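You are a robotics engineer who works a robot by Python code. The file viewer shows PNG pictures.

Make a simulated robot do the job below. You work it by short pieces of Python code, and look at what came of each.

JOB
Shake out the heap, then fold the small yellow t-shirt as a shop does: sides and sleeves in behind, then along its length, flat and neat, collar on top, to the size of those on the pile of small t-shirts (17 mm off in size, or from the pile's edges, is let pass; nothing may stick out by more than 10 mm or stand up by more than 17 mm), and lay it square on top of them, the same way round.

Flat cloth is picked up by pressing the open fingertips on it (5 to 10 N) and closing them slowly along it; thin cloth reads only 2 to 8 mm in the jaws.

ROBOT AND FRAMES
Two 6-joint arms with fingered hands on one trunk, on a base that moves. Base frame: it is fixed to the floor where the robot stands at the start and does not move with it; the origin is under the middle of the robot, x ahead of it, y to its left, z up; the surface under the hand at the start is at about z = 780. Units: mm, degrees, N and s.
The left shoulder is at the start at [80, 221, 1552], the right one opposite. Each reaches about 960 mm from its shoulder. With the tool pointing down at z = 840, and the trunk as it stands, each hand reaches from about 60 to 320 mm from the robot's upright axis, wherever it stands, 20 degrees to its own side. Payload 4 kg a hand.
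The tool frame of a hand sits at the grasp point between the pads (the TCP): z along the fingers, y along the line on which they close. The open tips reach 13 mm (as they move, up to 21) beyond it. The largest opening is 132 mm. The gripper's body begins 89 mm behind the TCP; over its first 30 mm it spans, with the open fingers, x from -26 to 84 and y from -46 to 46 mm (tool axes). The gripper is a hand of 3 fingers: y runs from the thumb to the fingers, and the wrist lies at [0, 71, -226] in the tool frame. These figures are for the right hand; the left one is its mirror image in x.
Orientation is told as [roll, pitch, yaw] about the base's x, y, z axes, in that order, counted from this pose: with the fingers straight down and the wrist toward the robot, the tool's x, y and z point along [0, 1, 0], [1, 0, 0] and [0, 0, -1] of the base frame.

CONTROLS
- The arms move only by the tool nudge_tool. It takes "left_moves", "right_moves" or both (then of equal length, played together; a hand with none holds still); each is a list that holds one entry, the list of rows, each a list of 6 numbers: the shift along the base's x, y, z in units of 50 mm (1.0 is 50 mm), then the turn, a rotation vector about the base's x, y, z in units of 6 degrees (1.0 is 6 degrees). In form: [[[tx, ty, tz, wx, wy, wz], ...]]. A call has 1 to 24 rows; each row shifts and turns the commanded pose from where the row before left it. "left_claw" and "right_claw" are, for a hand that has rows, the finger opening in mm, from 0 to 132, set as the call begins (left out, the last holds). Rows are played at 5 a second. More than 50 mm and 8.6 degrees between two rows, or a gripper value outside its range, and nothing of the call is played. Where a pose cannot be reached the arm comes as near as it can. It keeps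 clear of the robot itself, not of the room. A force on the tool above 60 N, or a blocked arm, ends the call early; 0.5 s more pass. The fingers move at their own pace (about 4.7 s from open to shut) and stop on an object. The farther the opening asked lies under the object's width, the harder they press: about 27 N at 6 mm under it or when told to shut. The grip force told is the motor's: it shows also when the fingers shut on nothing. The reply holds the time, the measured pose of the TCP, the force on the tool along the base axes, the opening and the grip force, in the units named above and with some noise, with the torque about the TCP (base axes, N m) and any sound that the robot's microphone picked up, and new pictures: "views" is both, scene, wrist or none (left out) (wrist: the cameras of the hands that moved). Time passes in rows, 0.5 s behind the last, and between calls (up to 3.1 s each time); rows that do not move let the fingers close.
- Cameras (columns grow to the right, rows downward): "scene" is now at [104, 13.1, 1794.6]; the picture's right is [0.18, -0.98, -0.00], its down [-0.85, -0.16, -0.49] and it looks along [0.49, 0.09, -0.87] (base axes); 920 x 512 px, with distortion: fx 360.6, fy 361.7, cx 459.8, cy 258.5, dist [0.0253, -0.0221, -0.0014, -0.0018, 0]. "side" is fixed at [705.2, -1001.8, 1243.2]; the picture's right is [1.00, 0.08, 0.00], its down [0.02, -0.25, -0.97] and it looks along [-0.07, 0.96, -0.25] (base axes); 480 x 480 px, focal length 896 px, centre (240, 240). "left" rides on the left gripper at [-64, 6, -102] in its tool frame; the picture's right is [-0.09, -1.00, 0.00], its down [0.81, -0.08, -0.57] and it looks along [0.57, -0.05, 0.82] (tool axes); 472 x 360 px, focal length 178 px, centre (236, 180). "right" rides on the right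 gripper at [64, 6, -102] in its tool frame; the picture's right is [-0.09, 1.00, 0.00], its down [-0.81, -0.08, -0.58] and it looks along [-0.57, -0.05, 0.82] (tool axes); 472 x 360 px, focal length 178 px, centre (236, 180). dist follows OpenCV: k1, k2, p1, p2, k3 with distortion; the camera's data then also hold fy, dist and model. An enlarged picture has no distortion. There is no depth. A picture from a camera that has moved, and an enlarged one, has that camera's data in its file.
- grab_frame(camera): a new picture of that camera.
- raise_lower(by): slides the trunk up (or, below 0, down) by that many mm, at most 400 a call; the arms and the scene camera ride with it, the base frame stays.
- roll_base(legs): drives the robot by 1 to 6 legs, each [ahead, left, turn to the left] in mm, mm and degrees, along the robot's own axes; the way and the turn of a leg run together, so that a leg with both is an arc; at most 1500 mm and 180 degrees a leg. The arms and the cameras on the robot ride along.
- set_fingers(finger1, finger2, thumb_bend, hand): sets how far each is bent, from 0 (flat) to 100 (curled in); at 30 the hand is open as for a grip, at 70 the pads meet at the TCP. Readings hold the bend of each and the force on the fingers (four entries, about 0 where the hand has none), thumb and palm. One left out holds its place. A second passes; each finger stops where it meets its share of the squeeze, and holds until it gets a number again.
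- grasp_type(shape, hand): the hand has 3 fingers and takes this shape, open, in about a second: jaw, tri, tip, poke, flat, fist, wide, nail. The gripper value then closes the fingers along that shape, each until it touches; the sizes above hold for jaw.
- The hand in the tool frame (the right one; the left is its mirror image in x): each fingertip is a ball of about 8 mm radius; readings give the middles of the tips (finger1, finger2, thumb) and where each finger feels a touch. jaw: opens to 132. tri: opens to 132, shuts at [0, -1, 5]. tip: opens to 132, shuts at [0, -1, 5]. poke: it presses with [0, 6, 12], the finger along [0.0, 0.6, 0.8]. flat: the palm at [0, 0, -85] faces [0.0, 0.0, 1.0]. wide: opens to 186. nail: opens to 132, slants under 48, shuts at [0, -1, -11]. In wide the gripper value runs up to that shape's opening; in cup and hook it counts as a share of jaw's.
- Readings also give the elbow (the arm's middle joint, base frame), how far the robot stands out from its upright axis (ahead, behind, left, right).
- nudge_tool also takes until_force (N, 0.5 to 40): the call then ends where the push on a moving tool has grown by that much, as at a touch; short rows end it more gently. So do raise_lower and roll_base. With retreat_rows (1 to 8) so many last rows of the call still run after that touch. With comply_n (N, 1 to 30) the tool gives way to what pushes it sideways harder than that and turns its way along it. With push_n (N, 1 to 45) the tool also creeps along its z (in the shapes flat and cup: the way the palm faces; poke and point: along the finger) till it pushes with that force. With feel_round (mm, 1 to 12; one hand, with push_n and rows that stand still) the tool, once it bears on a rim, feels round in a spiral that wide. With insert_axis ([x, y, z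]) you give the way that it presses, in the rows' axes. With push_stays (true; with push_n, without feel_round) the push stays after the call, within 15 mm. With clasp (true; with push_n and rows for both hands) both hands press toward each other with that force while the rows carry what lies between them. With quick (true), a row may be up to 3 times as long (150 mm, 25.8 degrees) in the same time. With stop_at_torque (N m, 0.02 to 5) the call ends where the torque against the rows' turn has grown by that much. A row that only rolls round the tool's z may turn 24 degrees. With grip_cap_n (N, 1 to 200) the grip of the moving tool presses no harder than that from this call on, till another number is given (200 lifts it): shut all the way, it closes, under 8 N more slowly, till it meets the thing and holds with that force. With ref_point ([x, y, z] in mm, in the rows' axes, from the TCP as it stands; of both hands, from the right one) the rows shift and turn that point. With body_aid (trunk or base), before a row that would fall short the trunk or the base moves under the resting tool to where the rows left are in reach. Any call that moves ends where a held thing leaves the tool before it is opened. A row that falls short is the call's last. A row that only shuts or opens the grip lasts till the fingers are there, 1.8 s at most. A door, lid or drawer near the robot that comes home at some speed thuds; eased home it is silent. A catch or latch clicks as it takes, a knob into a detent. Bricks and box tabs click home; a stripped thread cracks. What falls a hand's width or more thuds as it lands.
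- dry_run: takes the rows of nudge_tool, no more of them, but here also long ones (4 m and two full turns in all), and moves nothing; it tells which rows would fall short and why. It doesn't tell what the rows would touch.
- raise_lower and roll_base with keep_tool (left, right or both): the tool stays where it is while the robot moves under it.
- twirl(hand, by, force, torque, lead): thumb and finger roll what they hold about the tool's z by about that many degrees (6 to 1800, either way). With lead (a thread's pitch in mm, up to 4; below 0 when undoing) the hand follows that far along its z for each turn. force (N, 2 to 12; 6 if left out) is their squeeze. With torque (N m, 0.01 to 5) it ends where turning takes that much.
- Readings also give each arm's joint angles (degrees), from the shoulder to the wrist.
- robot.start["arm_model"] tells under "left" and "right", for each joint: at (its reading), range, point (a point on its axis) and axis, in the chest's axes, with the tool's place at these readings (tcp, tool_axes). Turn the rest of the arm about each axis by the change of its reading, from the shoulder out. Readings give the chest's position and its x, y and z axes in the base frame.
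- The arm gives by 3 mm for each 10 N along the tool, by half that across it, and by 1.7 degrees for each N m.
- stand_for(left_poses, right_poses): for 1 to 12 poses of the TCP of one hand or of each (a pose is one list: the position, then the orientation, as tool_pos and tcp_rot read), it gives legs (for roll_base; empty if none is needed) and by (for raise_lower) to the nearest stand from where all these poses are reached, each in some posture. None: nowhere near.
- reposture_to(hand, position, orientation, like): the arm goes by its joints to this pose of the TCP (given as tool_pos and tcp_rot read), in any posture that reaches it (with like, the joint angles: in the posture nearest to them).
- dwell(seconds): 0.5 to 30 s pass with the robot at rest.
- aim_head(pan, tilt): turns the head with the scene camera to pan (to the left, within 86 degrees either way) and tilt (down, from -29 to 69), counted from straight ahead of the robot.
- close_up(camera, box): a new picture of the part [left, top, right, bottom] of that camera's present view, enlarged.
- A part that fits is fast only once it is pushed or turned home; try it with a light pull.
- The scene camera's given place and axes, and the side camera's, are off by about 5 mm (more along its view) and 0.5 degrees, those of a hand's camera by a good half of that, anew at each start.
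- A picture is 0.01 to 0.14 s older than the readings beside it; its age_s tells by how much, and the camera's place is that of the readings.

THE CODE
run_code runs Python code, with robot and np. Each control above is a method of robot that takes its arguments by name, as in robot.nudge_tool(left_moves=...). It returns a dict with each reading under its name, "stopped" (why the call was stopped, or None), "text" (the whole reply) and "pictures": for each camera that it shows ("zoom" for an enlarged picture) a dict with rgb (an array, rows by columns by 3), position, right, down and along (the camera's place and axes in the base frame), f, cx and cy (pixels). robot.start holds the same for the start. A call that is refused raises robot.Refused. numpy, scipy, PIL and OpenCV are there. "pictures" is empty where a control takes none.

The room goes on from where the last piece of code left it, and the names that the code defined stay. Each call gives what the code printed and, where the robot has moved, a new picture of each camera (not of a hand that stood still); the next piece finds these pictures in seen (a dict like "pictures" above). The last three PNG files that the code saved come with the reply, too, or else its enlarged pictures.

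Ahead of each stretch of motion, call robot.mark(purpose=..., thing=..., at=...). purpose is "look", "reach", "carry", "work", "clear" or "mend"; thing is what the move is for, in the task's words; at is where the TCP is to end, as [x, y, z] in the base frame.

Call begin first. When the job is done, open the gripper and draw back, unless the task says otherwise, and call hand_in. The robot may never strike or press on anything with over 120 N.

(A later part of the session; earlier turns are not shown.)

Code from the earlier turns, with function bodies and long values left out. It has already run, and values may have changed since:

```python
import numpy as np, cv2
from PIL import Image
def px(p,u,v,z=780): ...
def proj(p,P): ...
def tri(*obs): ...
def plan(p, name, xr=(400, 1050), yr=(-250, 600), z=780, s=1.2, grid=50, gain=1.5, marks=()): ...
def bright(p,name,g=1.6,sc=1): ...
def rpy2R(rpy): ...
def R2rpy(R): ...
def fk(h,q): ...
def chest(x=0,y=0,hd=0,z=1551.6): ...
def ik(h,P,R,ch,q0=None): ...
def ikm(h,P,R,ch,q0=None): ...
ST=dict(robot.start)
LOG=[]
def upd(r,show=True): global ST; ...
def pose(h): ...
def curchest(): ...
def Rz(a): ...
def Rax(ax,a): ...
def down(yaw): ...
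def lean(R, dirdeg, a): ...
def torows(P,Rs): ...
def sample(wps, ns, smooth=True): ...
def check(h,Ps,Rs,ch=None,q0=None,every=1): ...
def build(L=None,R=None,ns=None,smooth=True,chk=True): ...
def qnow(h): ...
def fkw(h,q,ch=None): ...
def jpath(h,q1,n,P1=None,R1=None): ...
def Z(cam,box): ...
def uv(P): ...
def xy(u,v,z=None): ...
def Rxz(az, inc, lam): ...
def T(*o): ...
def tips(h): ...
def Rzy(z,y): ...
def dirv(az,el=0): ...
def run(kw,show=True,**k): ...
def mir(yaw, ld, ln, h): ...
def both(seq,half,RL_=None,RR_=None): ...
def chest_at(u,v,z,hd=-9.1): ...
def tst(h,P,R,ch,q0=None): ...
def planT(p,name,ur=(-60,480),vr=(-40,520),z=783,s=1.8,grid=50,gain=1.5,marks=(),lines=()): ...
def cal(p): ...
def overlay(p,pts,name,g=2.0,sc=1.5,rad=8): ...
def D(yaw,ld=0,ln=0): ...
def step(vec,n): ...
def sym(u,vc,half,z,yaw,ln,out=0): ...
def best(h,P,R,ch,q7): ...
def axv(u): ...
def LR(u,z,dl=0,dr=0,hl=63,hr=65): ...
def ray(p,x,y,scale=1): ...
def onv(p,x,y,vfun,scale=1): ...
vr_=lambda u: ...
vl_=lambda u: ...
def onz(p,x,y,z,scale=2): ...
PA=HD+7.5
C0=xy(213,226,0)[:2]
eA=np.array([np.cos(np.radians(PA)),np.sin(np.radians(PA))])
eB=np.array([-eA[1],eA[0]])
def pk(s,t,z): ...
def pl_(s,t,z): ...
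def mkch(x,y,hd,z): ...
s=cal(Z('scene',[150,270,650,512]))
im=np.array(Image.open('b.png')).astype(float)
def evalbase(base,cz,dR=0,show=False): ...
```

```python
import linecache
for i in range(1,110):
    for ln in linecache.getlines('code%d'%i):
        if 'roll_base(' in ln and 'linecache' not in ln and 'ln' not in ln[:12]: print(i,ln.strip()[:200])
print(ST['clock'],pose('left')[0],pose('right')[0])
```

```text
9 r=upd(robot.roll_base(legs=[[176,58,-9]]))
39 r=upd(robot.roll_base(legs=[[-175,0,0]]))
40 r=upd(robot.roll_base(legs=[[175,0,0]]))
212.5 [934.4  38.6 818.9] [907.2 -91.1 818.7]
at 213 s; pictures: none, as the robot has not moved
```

```python
pl,Rl=pose('left'); pr,Rr=pose('right')
robot.mark(purpose='reach',thing='fold of the yellow t-shirt',at=[float(x) for x in pk(1,60,800)])
Lw=[(pl+[0,0,32],Rl),(pk(100,64,885),lean(down(PA+180),PA,11)),(pk(0,60,872),lean(down(PA+180),PA,11))]
Rw=[(pr+[0,0,32],Rr),(pk(100,-62,885),lean(down(PA+180+26),PA+15,11)),(pk(0,-60,872),lean(down(PA+180+27),PA+15,11))]
kw=build(L=Lw,R=Rw,ns=[2,4,4])
r=run(kw,left_claw=37,right_claw=37)
c=cal(Z('scene',[400,170,570,375]))
planT(c,'c.png',ur=(140,480),vr=(60,400),z=795,s=2.2,gain=1.3)
r=upd(robot.roll_base(legs=[[104,60,33.8]],keep_tool='both'))
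```

```text
left rows 10 max step 43 mm 1.4 deg ikerr 0.0 qend [ -24.    1.  118.  -25.  -74. -152.]
right rows 10 max step 36 mm 1.7 deg ikerr 0.0 qend [-21.   4. 115.   9. -69. 166.]
t 215.1 stopped None base [182.1, 45.1, -8.8] chest z 1321.3
  left [705.6, 51.7, 872.4] [0.2, 11.1, 178.1] F [-0.7, 0.2, -0.7] w 36.2 g 0.0 q [-24.1, 0.2, 0.0, 119.1, -24.6, -73.9, -152.0]
  right [702.0, -67.7, 872.4] [2.3, 10.7, -154.8] F [0.0, -0.1, -0.1] w 36.0 g 0.0 q [-20.9, 3.7, 0.0, 115.2, 9.0, -68.8, 166.9]
t 218.7 stopped None base [245.0, 86.0, 12.1] chest z 1321.3
  left [705.5, 49.3, 872.4] [-0.1, 11.2, 177.7] F [-0.5, -0.4, -0.5] w 36.2 g 0.0 q [-52.0, 8.1, 0.0, 109.5, -29.4, -75.0, -146.1]
  right [701.2, -70.3, 872.7] [2.1, 10.8, -155.0] F [0.0, 0.2, -0.6] w 36.0 g 0.1 q [11.0, -20.2, 0.0, 137.9, 17.8, -69.8, 156.9]
at 219 s; pictures: scene, right, left, side, c.png
```

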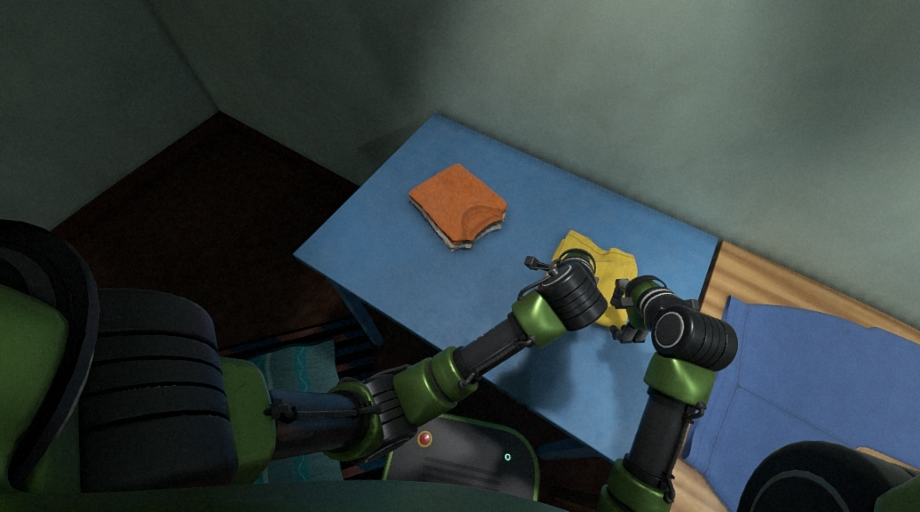

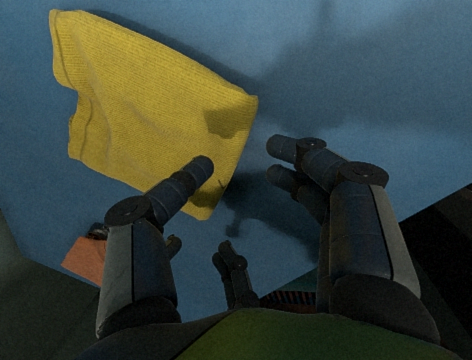

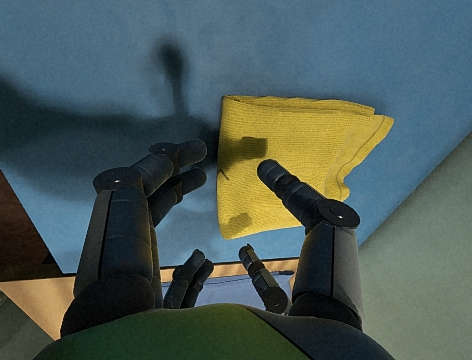

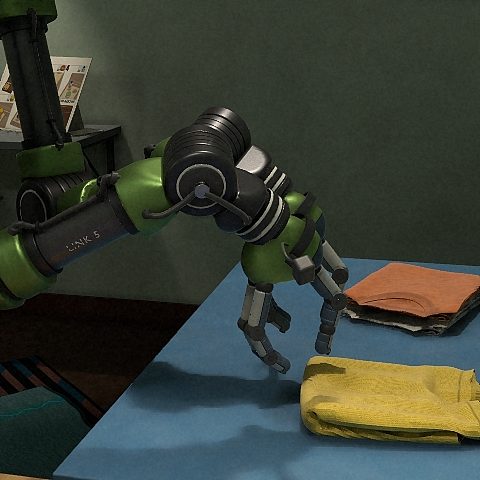

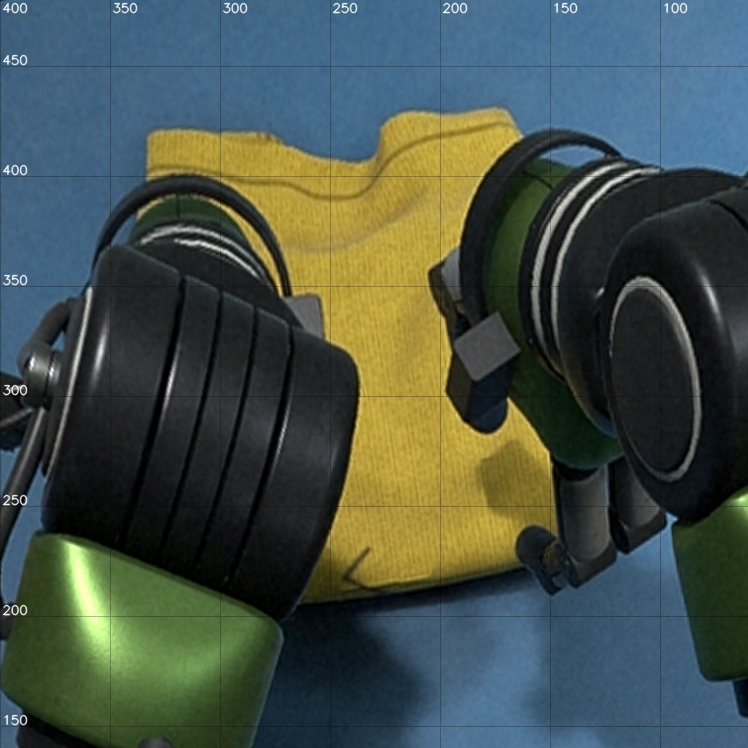

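```python
print(ST['text'][:1500])
print(ST['robot x, y, heading'],ST['chest position'])
for b in [(245,86,12.1),(260,102,18),(275,118,25)]:
    print(b); evalbase(b,1321,10,show=True)
```

```text
clock: 218.7
left_tool_pos: [705.5, 49.3, 872.4]
left_tcp_rot: [-0.1, 11.2, 177.7]
left_contact_force: [-0.5, -0.4, -0.5]
left_torque: [0.06, -0.1, 0.01]
left_width: 36.2
left_grasp_force: 0.0
left_shape: jaw
left_bend: [59.0, 59.0, 59.0]
left_finger forces: [0.0, 0.0, 0.0, 0.1, 0.1, 0.0]
left_fingertips: [[-11.6, 26.6, 5.0], [12.0, 26.4, 5.1], [0.5, -27.8, 4.4]]
left_joint angles: [-52.0, 8.1, 0.0, 109.5, -29.4, -75.0, -146.1]
left_elbow: [345.0, 259.0, 956.0]
right_tool_pos: [701.2, -70.3, 872.7]
right_tcp_rot: [2.1, 10.8, -155.0]
right_contact_force: [0.0, 0.2, -0.6]
right_torque: [-0.01, -0.02, 0.0]
right_width: 36.0
right_grasp_force: 0.1
right_shape: jaw
right_bend: [59.0, 59.0, 59.0]
right_finger forces: [0.0, 0.1, 0.1, 0.0, 0.0, 0.1]
right_fingertips: [[12.3, 26.3, 4.8], [-11.3, 26.1, 5.1], [0.1, -26.3, 4.7]]
right_joint angles: [11.0, -20.2, 0.0, 137.9, 17.8, -69.8, 156.9]
right_elbow: [275.0, -116.0, 956.0]
trunk travel left (down, up): [-574.0, 266.0]
robot x, y, heading: [245.0, 86.0, 12.1]
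stands out: [500.0, 290.0, 320.0, 340.0]
chest position: [245.3, 83.8, 1321.3]
chest axes: [[0.9773, 0.212, -0.001], [-0.212, 0.9773, 0.0008], [0.0012, -0.0006, 1.0]]
head pan, tilt: [10.6, 60.2]
cut short: leg 1
[245.0, 86.0, 12.1] [245.3, 83.8, 1321.3]
(245, 86, 12.1)
    [ -52    7  108  -30  -73 -145] 0.0 [  7 -22 136   6 -62 172] 17.1
    [ -50    7   98  -32  -63 -140] 0.0 [  7 -22 126   6 -52 172] 14.2
    [ -46   19  103  -26  -76 -152] 0.0 [  8  -6 134   5 -76 172] 16.8
    [ -43   37   92  -29  -83 -152] 0.0 [  9  19 126   9 -91 171] 0.0
    [ -35   26  109  -64 -110 -132] 0.0 [-12  28 106  33 -84 153] 0.0
    [  -2   34   71  -24  -86 -129] 0.0 [-27  65  12  18 -40 146] 52.7
    [  -4   30   71  -44  -71 -121] 0.0 [-27  61  12  48 -23 120] 50.9
(260, 102, 18)
    [ -59   10  105  -31  -72 -143] 0.0 [ 16 -29 140   5 -60 172] 2.8
    [ -57    9   95  -32  -63 -139] 0.0 [ 16 -28 130   4 -50 172] 0.9
    [ -53   21   99  -27  -75 -150] 0.0 [ 17 -12 139   5 -76 172] 4.1
    [ -50   40   88  -30  -82 -151] 0.0 [ 19  15 132  12 -94 169] 0.0
    [ -43   28  106  -64 -110 -130] 0.0 [ -4  23 115  34 -88 154] 0.0
    [ -10   35   69  -24  -86 -127] 0.0 [-21  65  12  16 -46 148] 22.0
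    [ -12   31   69  -45  -71 -119] 0.0 [-21  61  12  44 -28 125] 16.2
(275, 118, 25)
    [ -66   13  101  -31  -72 -142] 0.0 [ 34 -35 144  14 -59 160] 0.0
    [ -65   12   91  -33  -63 -138] 0.0 [ 34 -34 133  16 -49 158] 0.0
    [ -61   24   95  -27  -74 -149] 0.0 [ 32 -18 144  11 -76 166] 0.0
    [ -57   42   83  -31  -80 -149] 0.0 [ 32  11 138  17 -97 166] 0.0
    [ -51   30  102  -64 -110 -128] 0.0 [  6  17 124  36 -92 154] 0.0
    [ -18   37   65  -25  -85 -125] 0.0 [-14  53  36  13 -62 152] 0.0
    [ -21   34   65  -46  -71 -117] 0.0 [-13  46  43  30 -43 141] 0.0
at 219 s; pictures: none, as the robot has not moved
```

```python
l=Z('left',[170,60,410,260]); bright(l,'a.png',1.4,2)
rr=Z('right',[30,0,330,240]); bright(rr,'b.png',1.8,2)
def planP(p,name,z,gain=1.5,s=2.4,sr=(-40,250),tr=(-130,130),fn=None,grid=20):
    fn=fn or pk
    ss=np.arange(sr[1],sr[0],-1/s); ts=np.arange(tr[1],tr[0],-1/s)
    A,B=np.meshgrid(ss,ts,indexing='ij')
    o=fn(0,0,z); ea=fn(1,0,z)-o; eb=fn(0,1,z)-o
    W=o+A[...,None]*ea+B[...,None]*eb
    q=proj(p,W).astype(np.float32)
    im=cv2.remap(np.ascontiguousarray(p['rgb']),q[...,0],q[...,1],cv2.INTER_CUBIC)
    im=np.clip(im.astype(float)*gain,0,255).astype(np.uint8)
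    f=lambda u,v:(int(round((tr[1]-v)*s)),int(round((sr[1]-u)*s)))
    ov=im.copy()
    gs=range(int(np.ceil(sr[0]/grid))*grid,sr[1]+1,grid); gt=range(int(np.ceil(tr[0]/grid))*grid,tr[1]+1,grid)
    for u in gs: cv2.line(ov,f(u,tr[1]),f(u,tr[0]),(0,0,0),1)
    for v in gt: cv2.line(ov,f(sr[1],v),f(sr[0],v),(0,0,0),1)
    im=cv2.addWeighted(im,0.8,ov,0.2,0)
    for u in gs: cv2.putText(im,str(u),(2,f(u,0)[1]-2),0,0.4,(255,255,255),1,cv2.LINE_AA)
    for v in gt: cv2.putText(im,str(v),(f(0,v)[0]+2,12),0,0.4,(255,255,255),1,cv2.LINE_AA)
    if name: Image.fromarray(im).save(name)
    return im
Image.fromarray(np.hstack([planP(l,None,800,1.4),planP(rr,None,803,1.8)])).save('c.png')
```

```text
at 219 s; pictures: a.png, b.png, c.png
```

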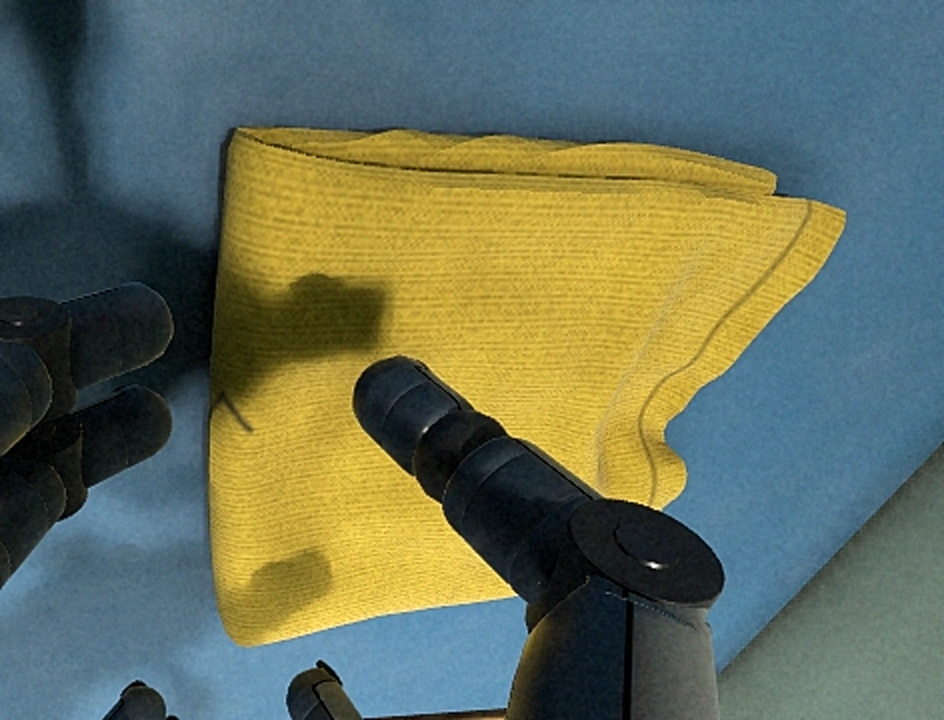

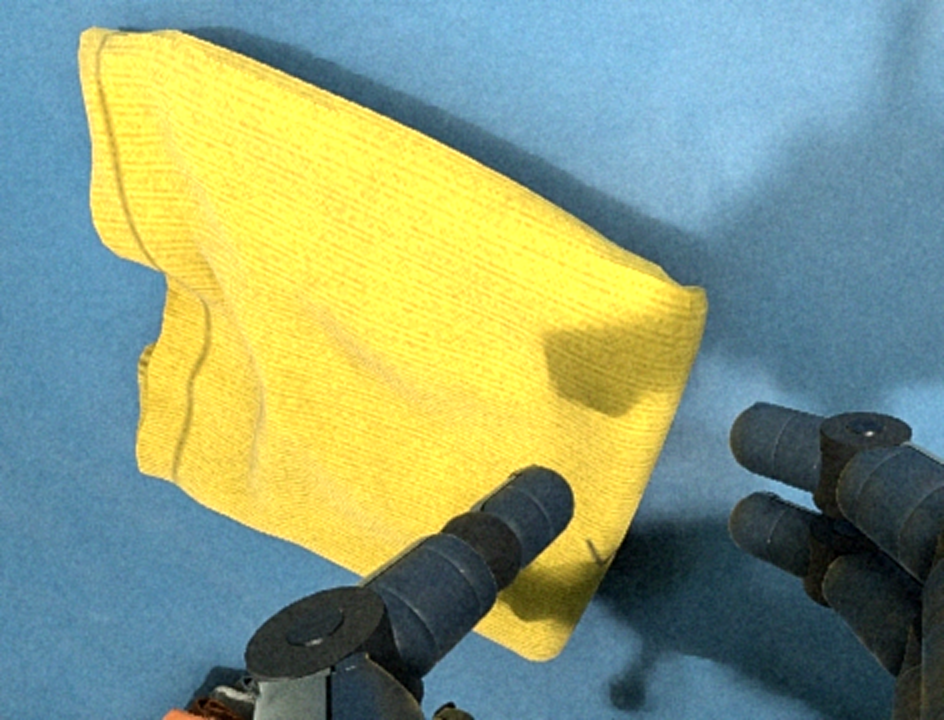

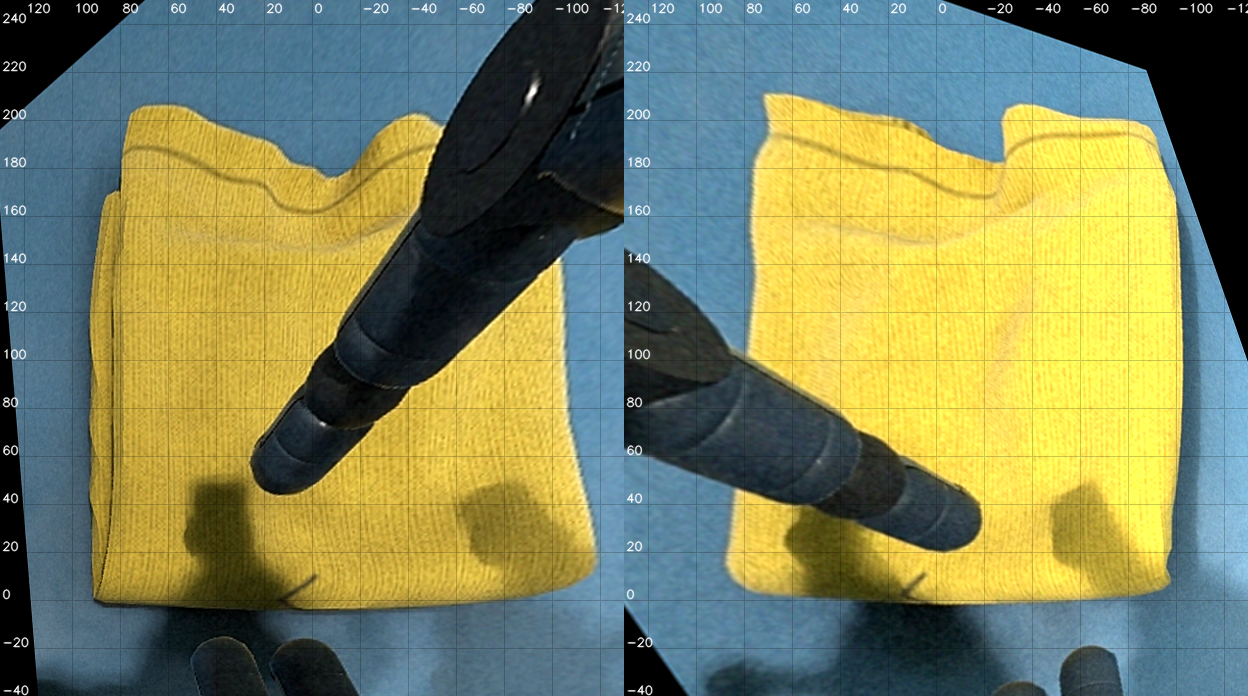

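```python
sp=cal(Z('scene',[390,150,530,265]))
i1=planP(sp,None,817,1.3,s=2.6,sr=(-40,250),tr=(-130,130),fn=pl_)
sq=cal(Z('scene',[530,215,680,345]))
i2=planP(sq,None,797,1.3,s=2.6,sr=(-40,250),tr=(-130,130))
Image.fromarray(np.hstack([i1,i2])).save('a.png')
def topk(P): return np.round([np.dot(P[:2]-C0,eA),np.dot(P[:2]-C0,eB),P[2]],1)
print('camL',topk(np.array(l['position'])),'camR',topk(np.array(rr['position'])),'scene',topk(np.array(sq['position'])))
Image.fromarray(np.hstack([planP(l,None,788,1.4,s=4,sr=(-20,230),tr=(40,120),grid=10),planP(l,None,798,1.4,s=4,sr=(-20,230),tr=(40,120),grid=10),planP(rr,None,800,1.5,s=4,sr=(-20,230),tr=(-130,-50),grid=10)])).save('b.png')
a=Z('side',[290,310,480,480]); bright(a,'c.png',1.5,2)
```

```text
camL [-25.1 121.5 971.4] camR [   3.8 -127.2  974.3] scene [-369.8  113.  1564.7]
at 219 s; pictures: a.png, b.png, c.png
```

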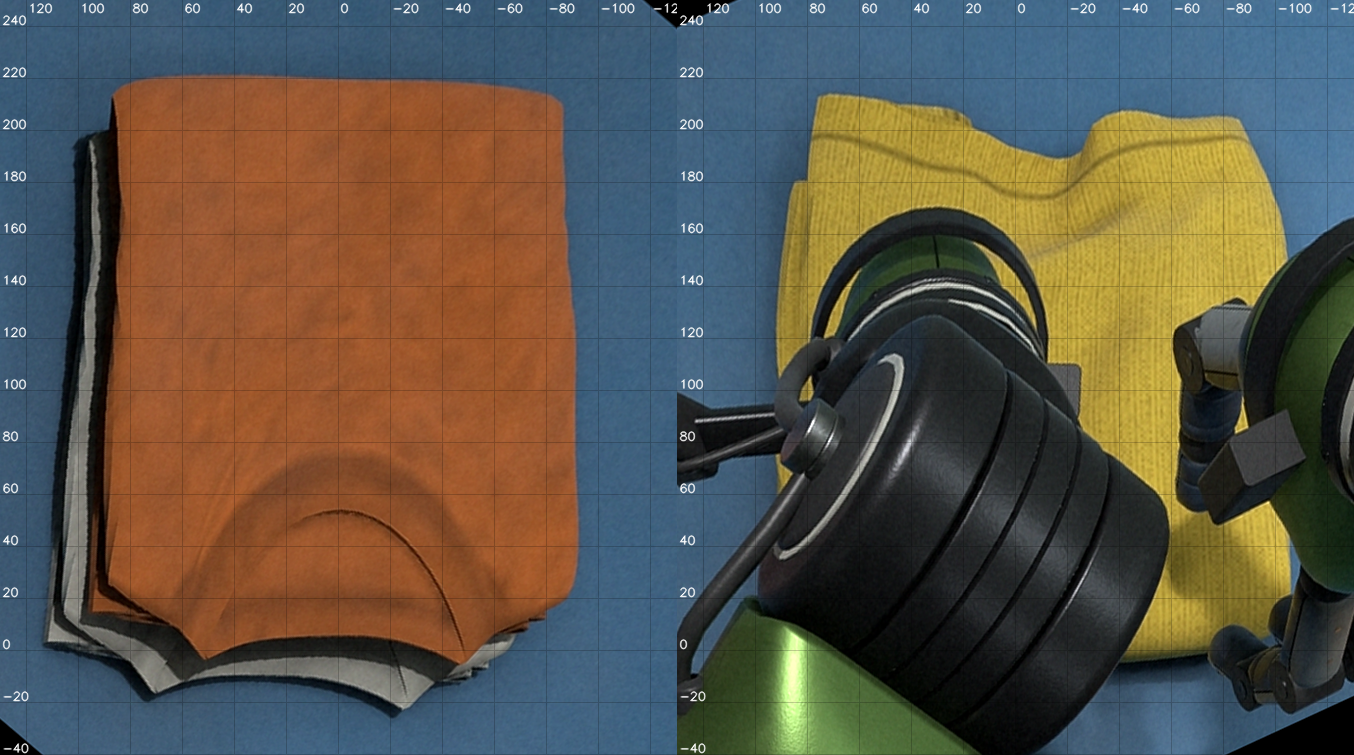

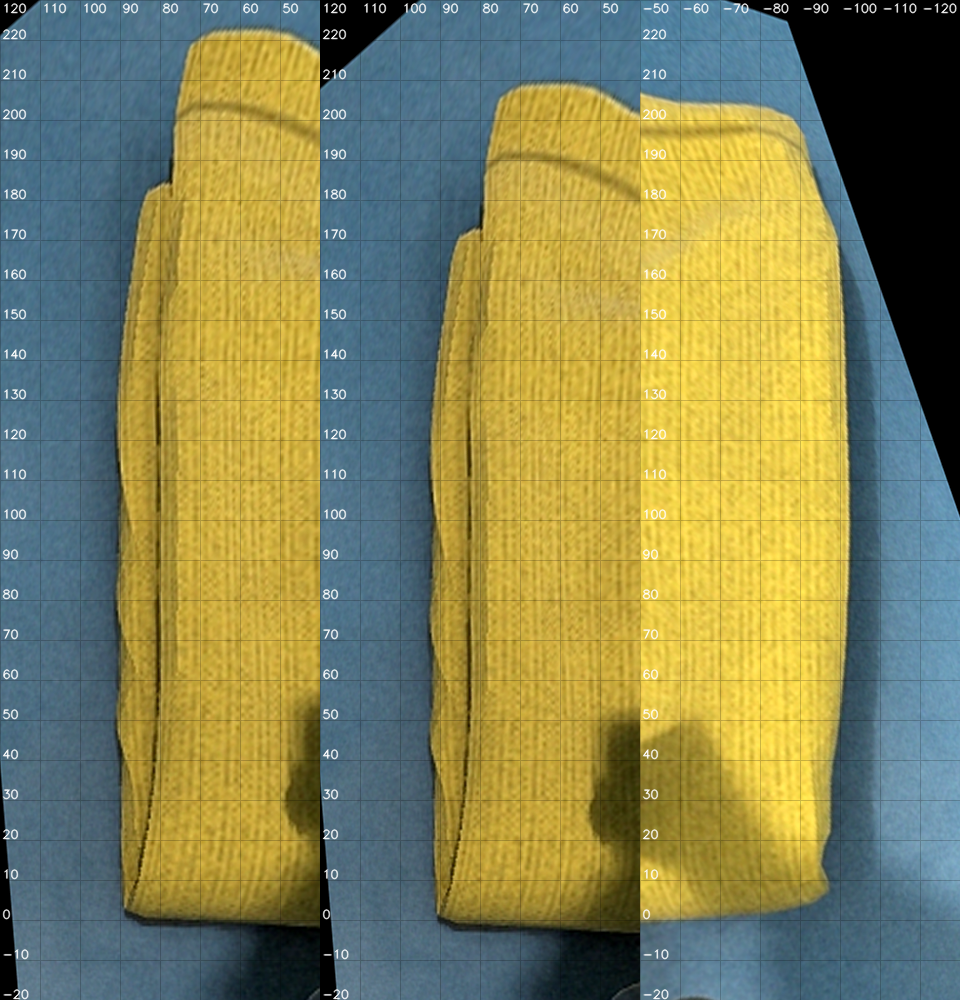

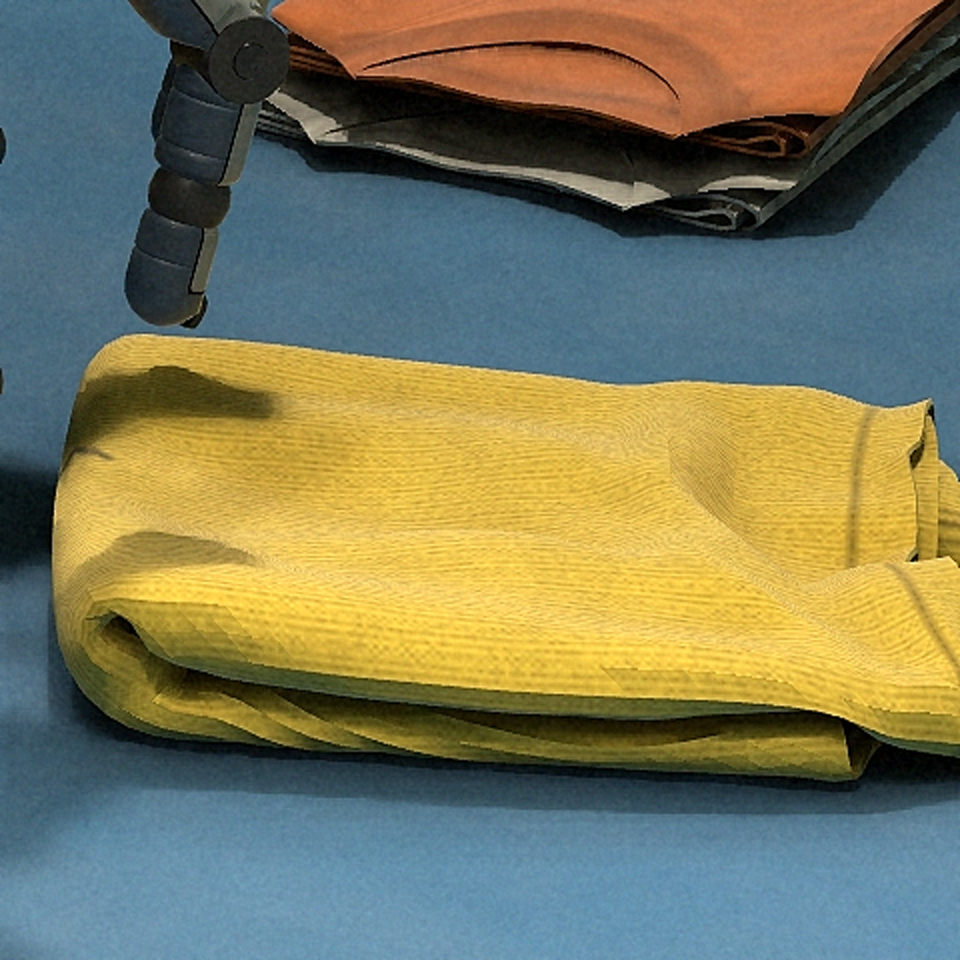

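```python
RLs=down(PA+180-8); RRs=down(PA+180+8)
robot.mark(purpose='work',thing='square the sides of the folded yellow t-shirt',at=[float(x) for x in pk(100,101.5,797)])
Lw=[(pk(70,104,856),lean(down(PA+180-6),PA,4)),(pk(100,115,815),RLs),(pk(100,113,797),RLs),(pk(100,101.5,797),RLs)]
Rw=[(pk(70,-112,858),lean(down(PA+180+14),PA,4)),(pk(100,-125,817),RRs),(pk(100,-123,797),RRs),(pk(100,-102.5,797),RRs)]
kw=build(L=Lw,R=Rw,ns=[4,3,2,5])
print(robot.dry_run(**kw)['text'])
```

```text
left rows 14 max step 26 mm 2.3 deg ikerr 0.0 qend [ -37.   21.   81.  -10.  -64. -164.]
right rows 14 max step 27 mm 3.6 deg ikerr 2.4 qend [ 13.  -1. 110.   5. -69. 172.]
every row is in reach
left fingertips at the last pose, as now bent (base frame): [[783.0, 107.0, 792.0], [779.0, 84.0, 792.0], [833.0, 87.0, 793.0]]
right fingertips at the last pose, as now bent (base frame): [[776.0, -127.0, 792.0], [773.0, -104.0, 792.0], [827.0, -110.0, 793.0]]
at 219 s; pictures: scene, side
```

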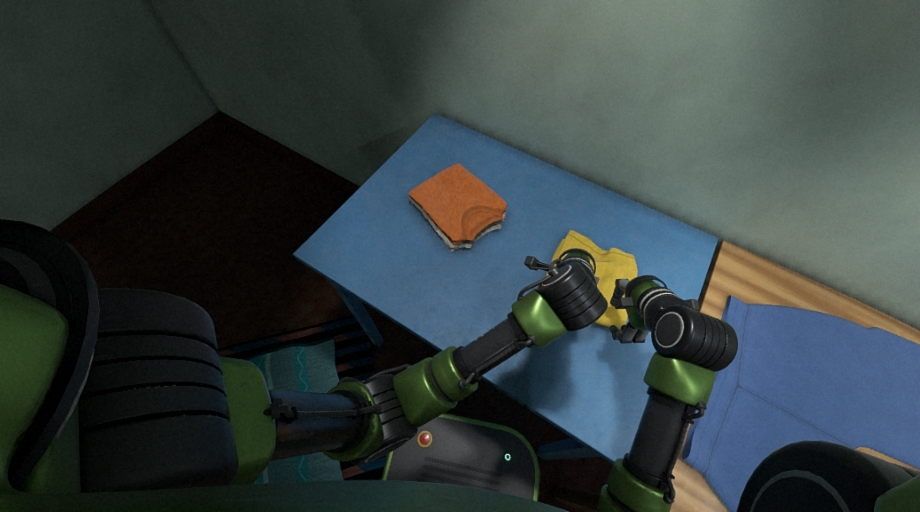

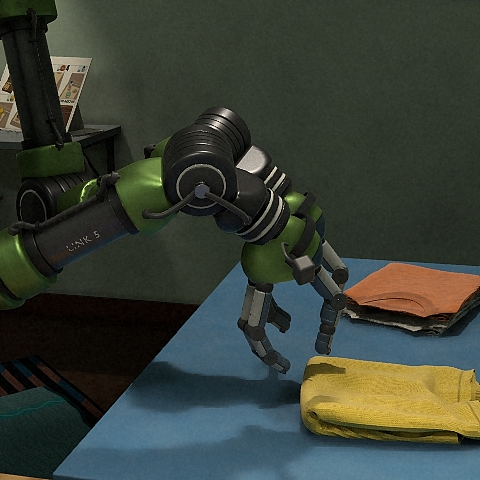

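```python
RRs=down(PA+180+10)
Rw=[(pk(70,-112,858),lean(down(PA+180+15),PA,4)),(pk(100,-125,817),RRs),(pk(100,-123,797),RRs),(pk(100,-102.5,797),RRs)]
kw=build(L=Lw,R=Rw,ns=[4,3,2,5])
r=run(kw,left_claw=70,right_claw=70,views='wrist')
print([topk(t) for t in tips('left')],[topk(t) for t in tips('right')])
l=Z('left',[60,40,410,300]); rr=Z('right',[60,40,410,300])
Image.fromarray(np.hstack([planP(l,None,793,1.5,s=4,sr=(-20,230),tr=(30,130),grid=10),planP(rr,None,798,1.9,s=4,sr=(-20,230),tr=(-130,-30),grid=10)])).save('b.png')
a=Z('side',[290,310,480,480]); bright(a,'c.png',1.5,2)
sq=cal(Z('scene',[530,215,680,345])); planP(sq,'a.png',797,1.3,s=2.6)
```

```text
left rows 14 max step 26 mm 2.3 deg ikerr 0.0 qend [ -37.   21.   81.  -10.  -64. -164.]
right rows 14 max step 27 mm 3.4 deg ikerr 0.0 qend [ 13.  -1. 110.   6. -70. 171.]
t 222.6 stopped None base [245.0, 86.0, 12.1] chest z 1321.3
  left [806.7, 91.1, 797.2] [0.2, 0.1, 170.2] F [-0.9, 0.0, -0.1] w 69.9 g 0.1 q [-37.1, 20.1, 0.0, 83.2, -10.6, -64.3, -163.7]
  right [799.8, -112.9, 796.6] [-0.1, 0.0, -171.8] F [-0.2, -0.6, -0.1] w 70.0 g 0.0 q [13.6, -2.1, 0.0, 111.6, 6.6, -69.9, 170.4]
[array([ 58.6, 120.1, 792.1]), array([ 55.5,  96.4, 792.4]), array([142.9,  95.8, 793.6])] [array([  59.4, -121. ,  791.5]), array([ 54.8, -97.2, 791.7]), array([142.2, -94. , 792.5])]
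at 223 s; pictures: scene, right, left, side, b.png, c.png, a.png
```

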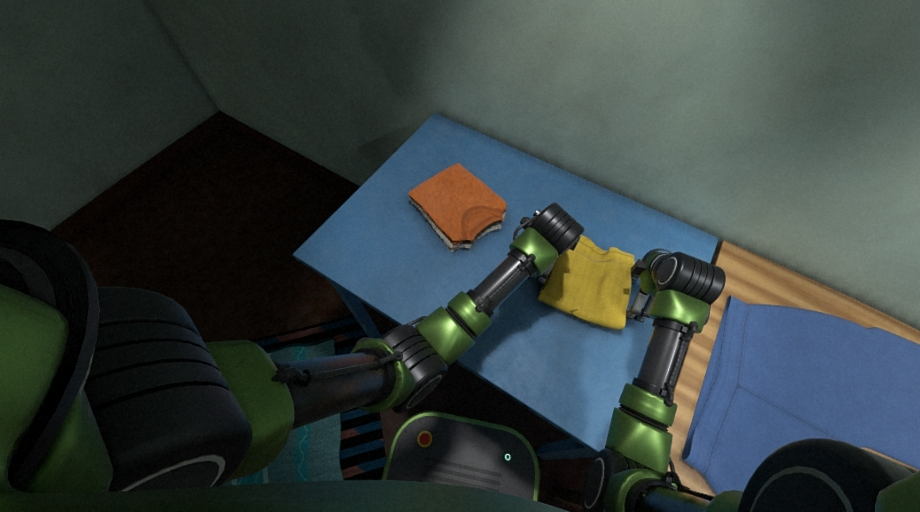

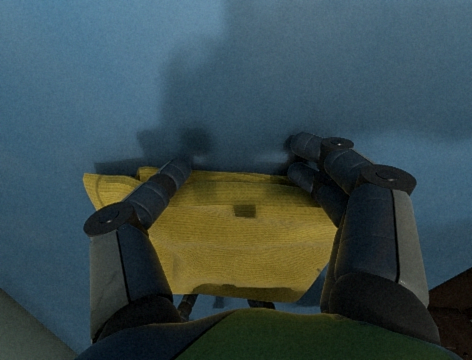

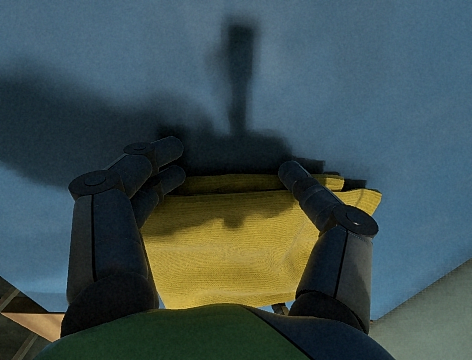

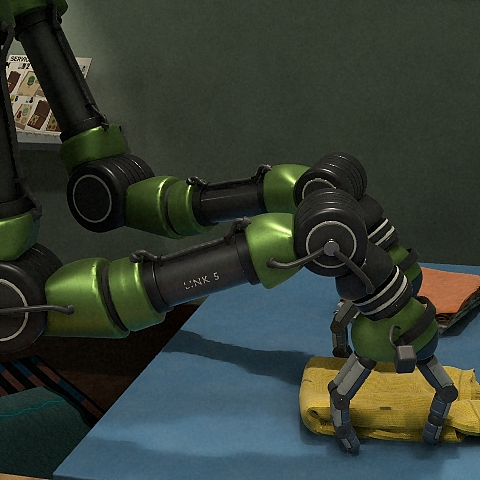

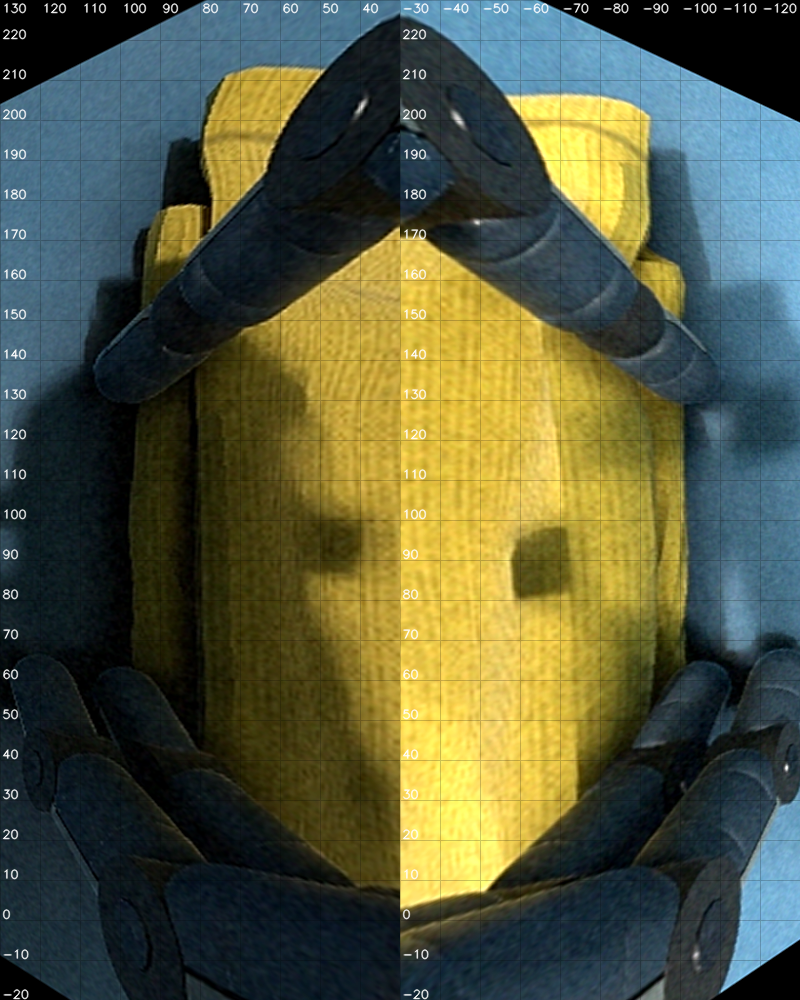

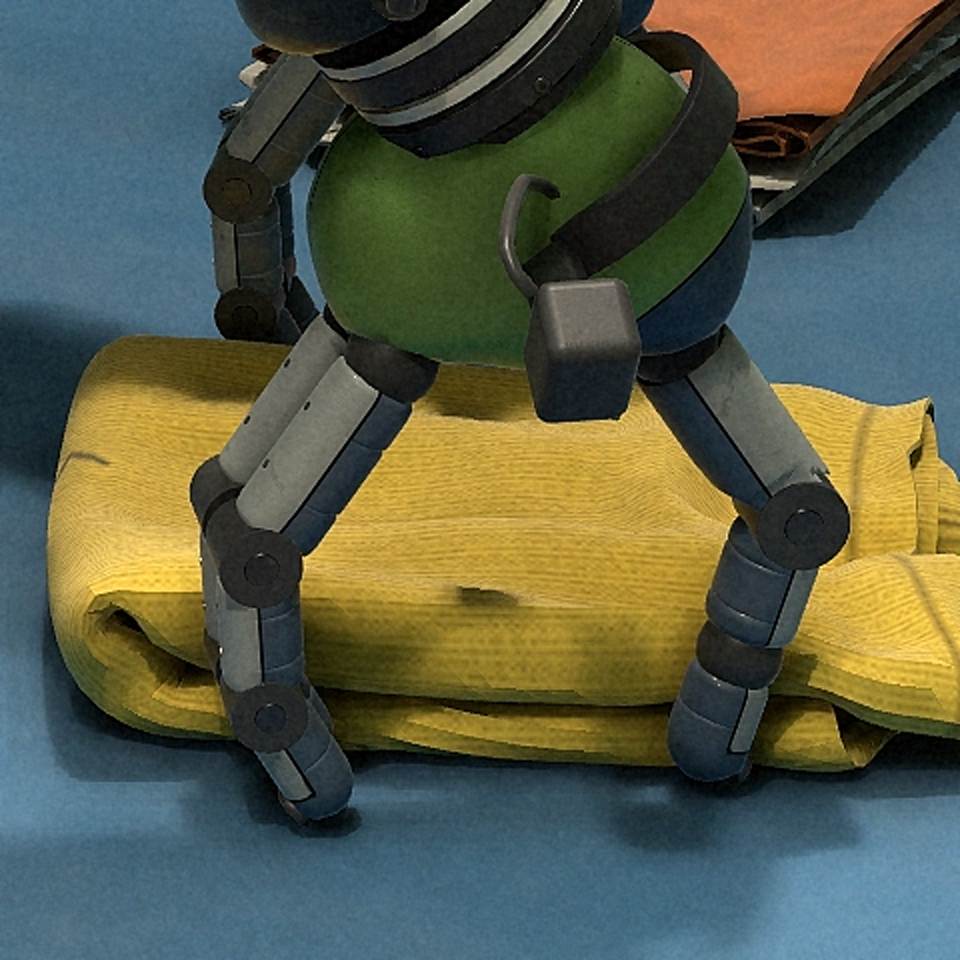

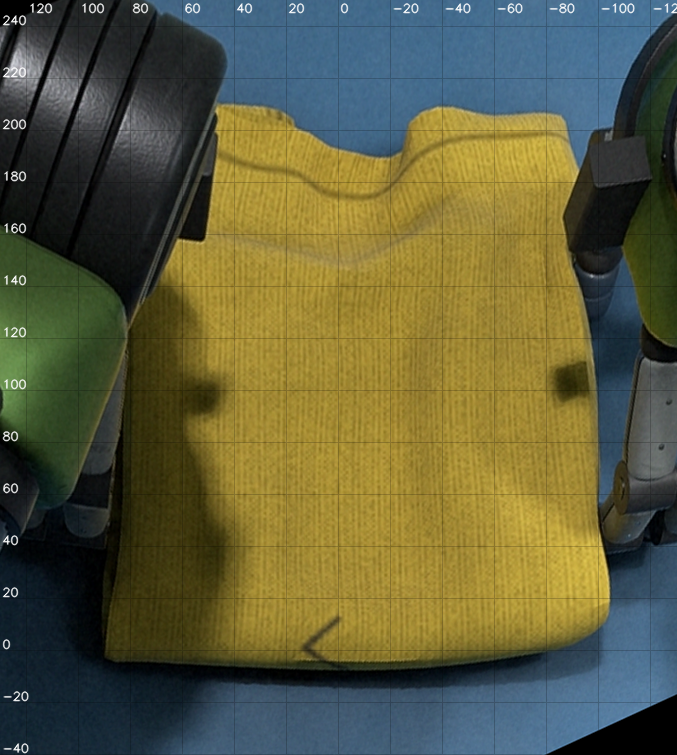

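```python
robot.mark(purpose='work',thing='smooth the hem half of the yellow t-shirt to the left',at=[float(x) for x in pk(100,63,809)])
RL0=down(PA+180-4)
Lw=[(pk(100,105,815),RLs),(pk(100,92,838),RLs),(pk(100,54,836),RL0),(pk(100,47,812),RL0),(pk(100,52,809),RL0),(pk(100,63,809),RL0)]
kw=build(L=Lw,ns=[1,2,2,3,2,3])
r=run(kw,views='wrist')
print([topk(t) for t in tips('left')])
l=Z('left',[60,40,410,300]); rr=Z('right',[60,40,410,300])
Image.fromarray(np.hstack([planP(l,None,793,1.5,s=4,sr=(-20,230),tr=(30,130),grid=10),planP(rr,None,798,1.9,s=4,sr=(-20,230),tr=(-130,-30),grid=10)])).save('b.png')
a=Z('side',[290,310,480,480]); bright(a,'c.png',1.5,2)
sq=cal(Z('scene',[530,215,680,345])); planP(sq,'a.png',797,1.3,s=2.6)
```

```text
left rows 13 max step 20 mm 2.0 deg ikerr 0.0 qend [ -41.   24.   79.  -16.  -66. -155.]
t 225.8 stopped None base [245.0, 86.0, 12.1] chest z 1321.3
  left [805.2, 52.1, 809.6] [-0.3, -0.2, 173.9] F [-0.4, -1.3, -0.4] w 69.9 g 0.0 q [-41.6, 23.6, 0.0, 80.1, -16.2, -67.0, -155.4]
  right [799.8, -112.9, 796.7] [-0.1, 0.0, -171.8] F [-0.3, -0.4, -0.1] w 70.0 g 0.0 q [13.6, -2.1, 0.0, 111.6, 6.6, -69.9, 170.4]
[array([ 57.2,  78.4, 804.8]), array([ 55.6,  54.6, 804.9]), array([143. ,  59.6, 805.7])]
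at 226 s; pictures: scene, left, side, b.png, c.png, a.png
```

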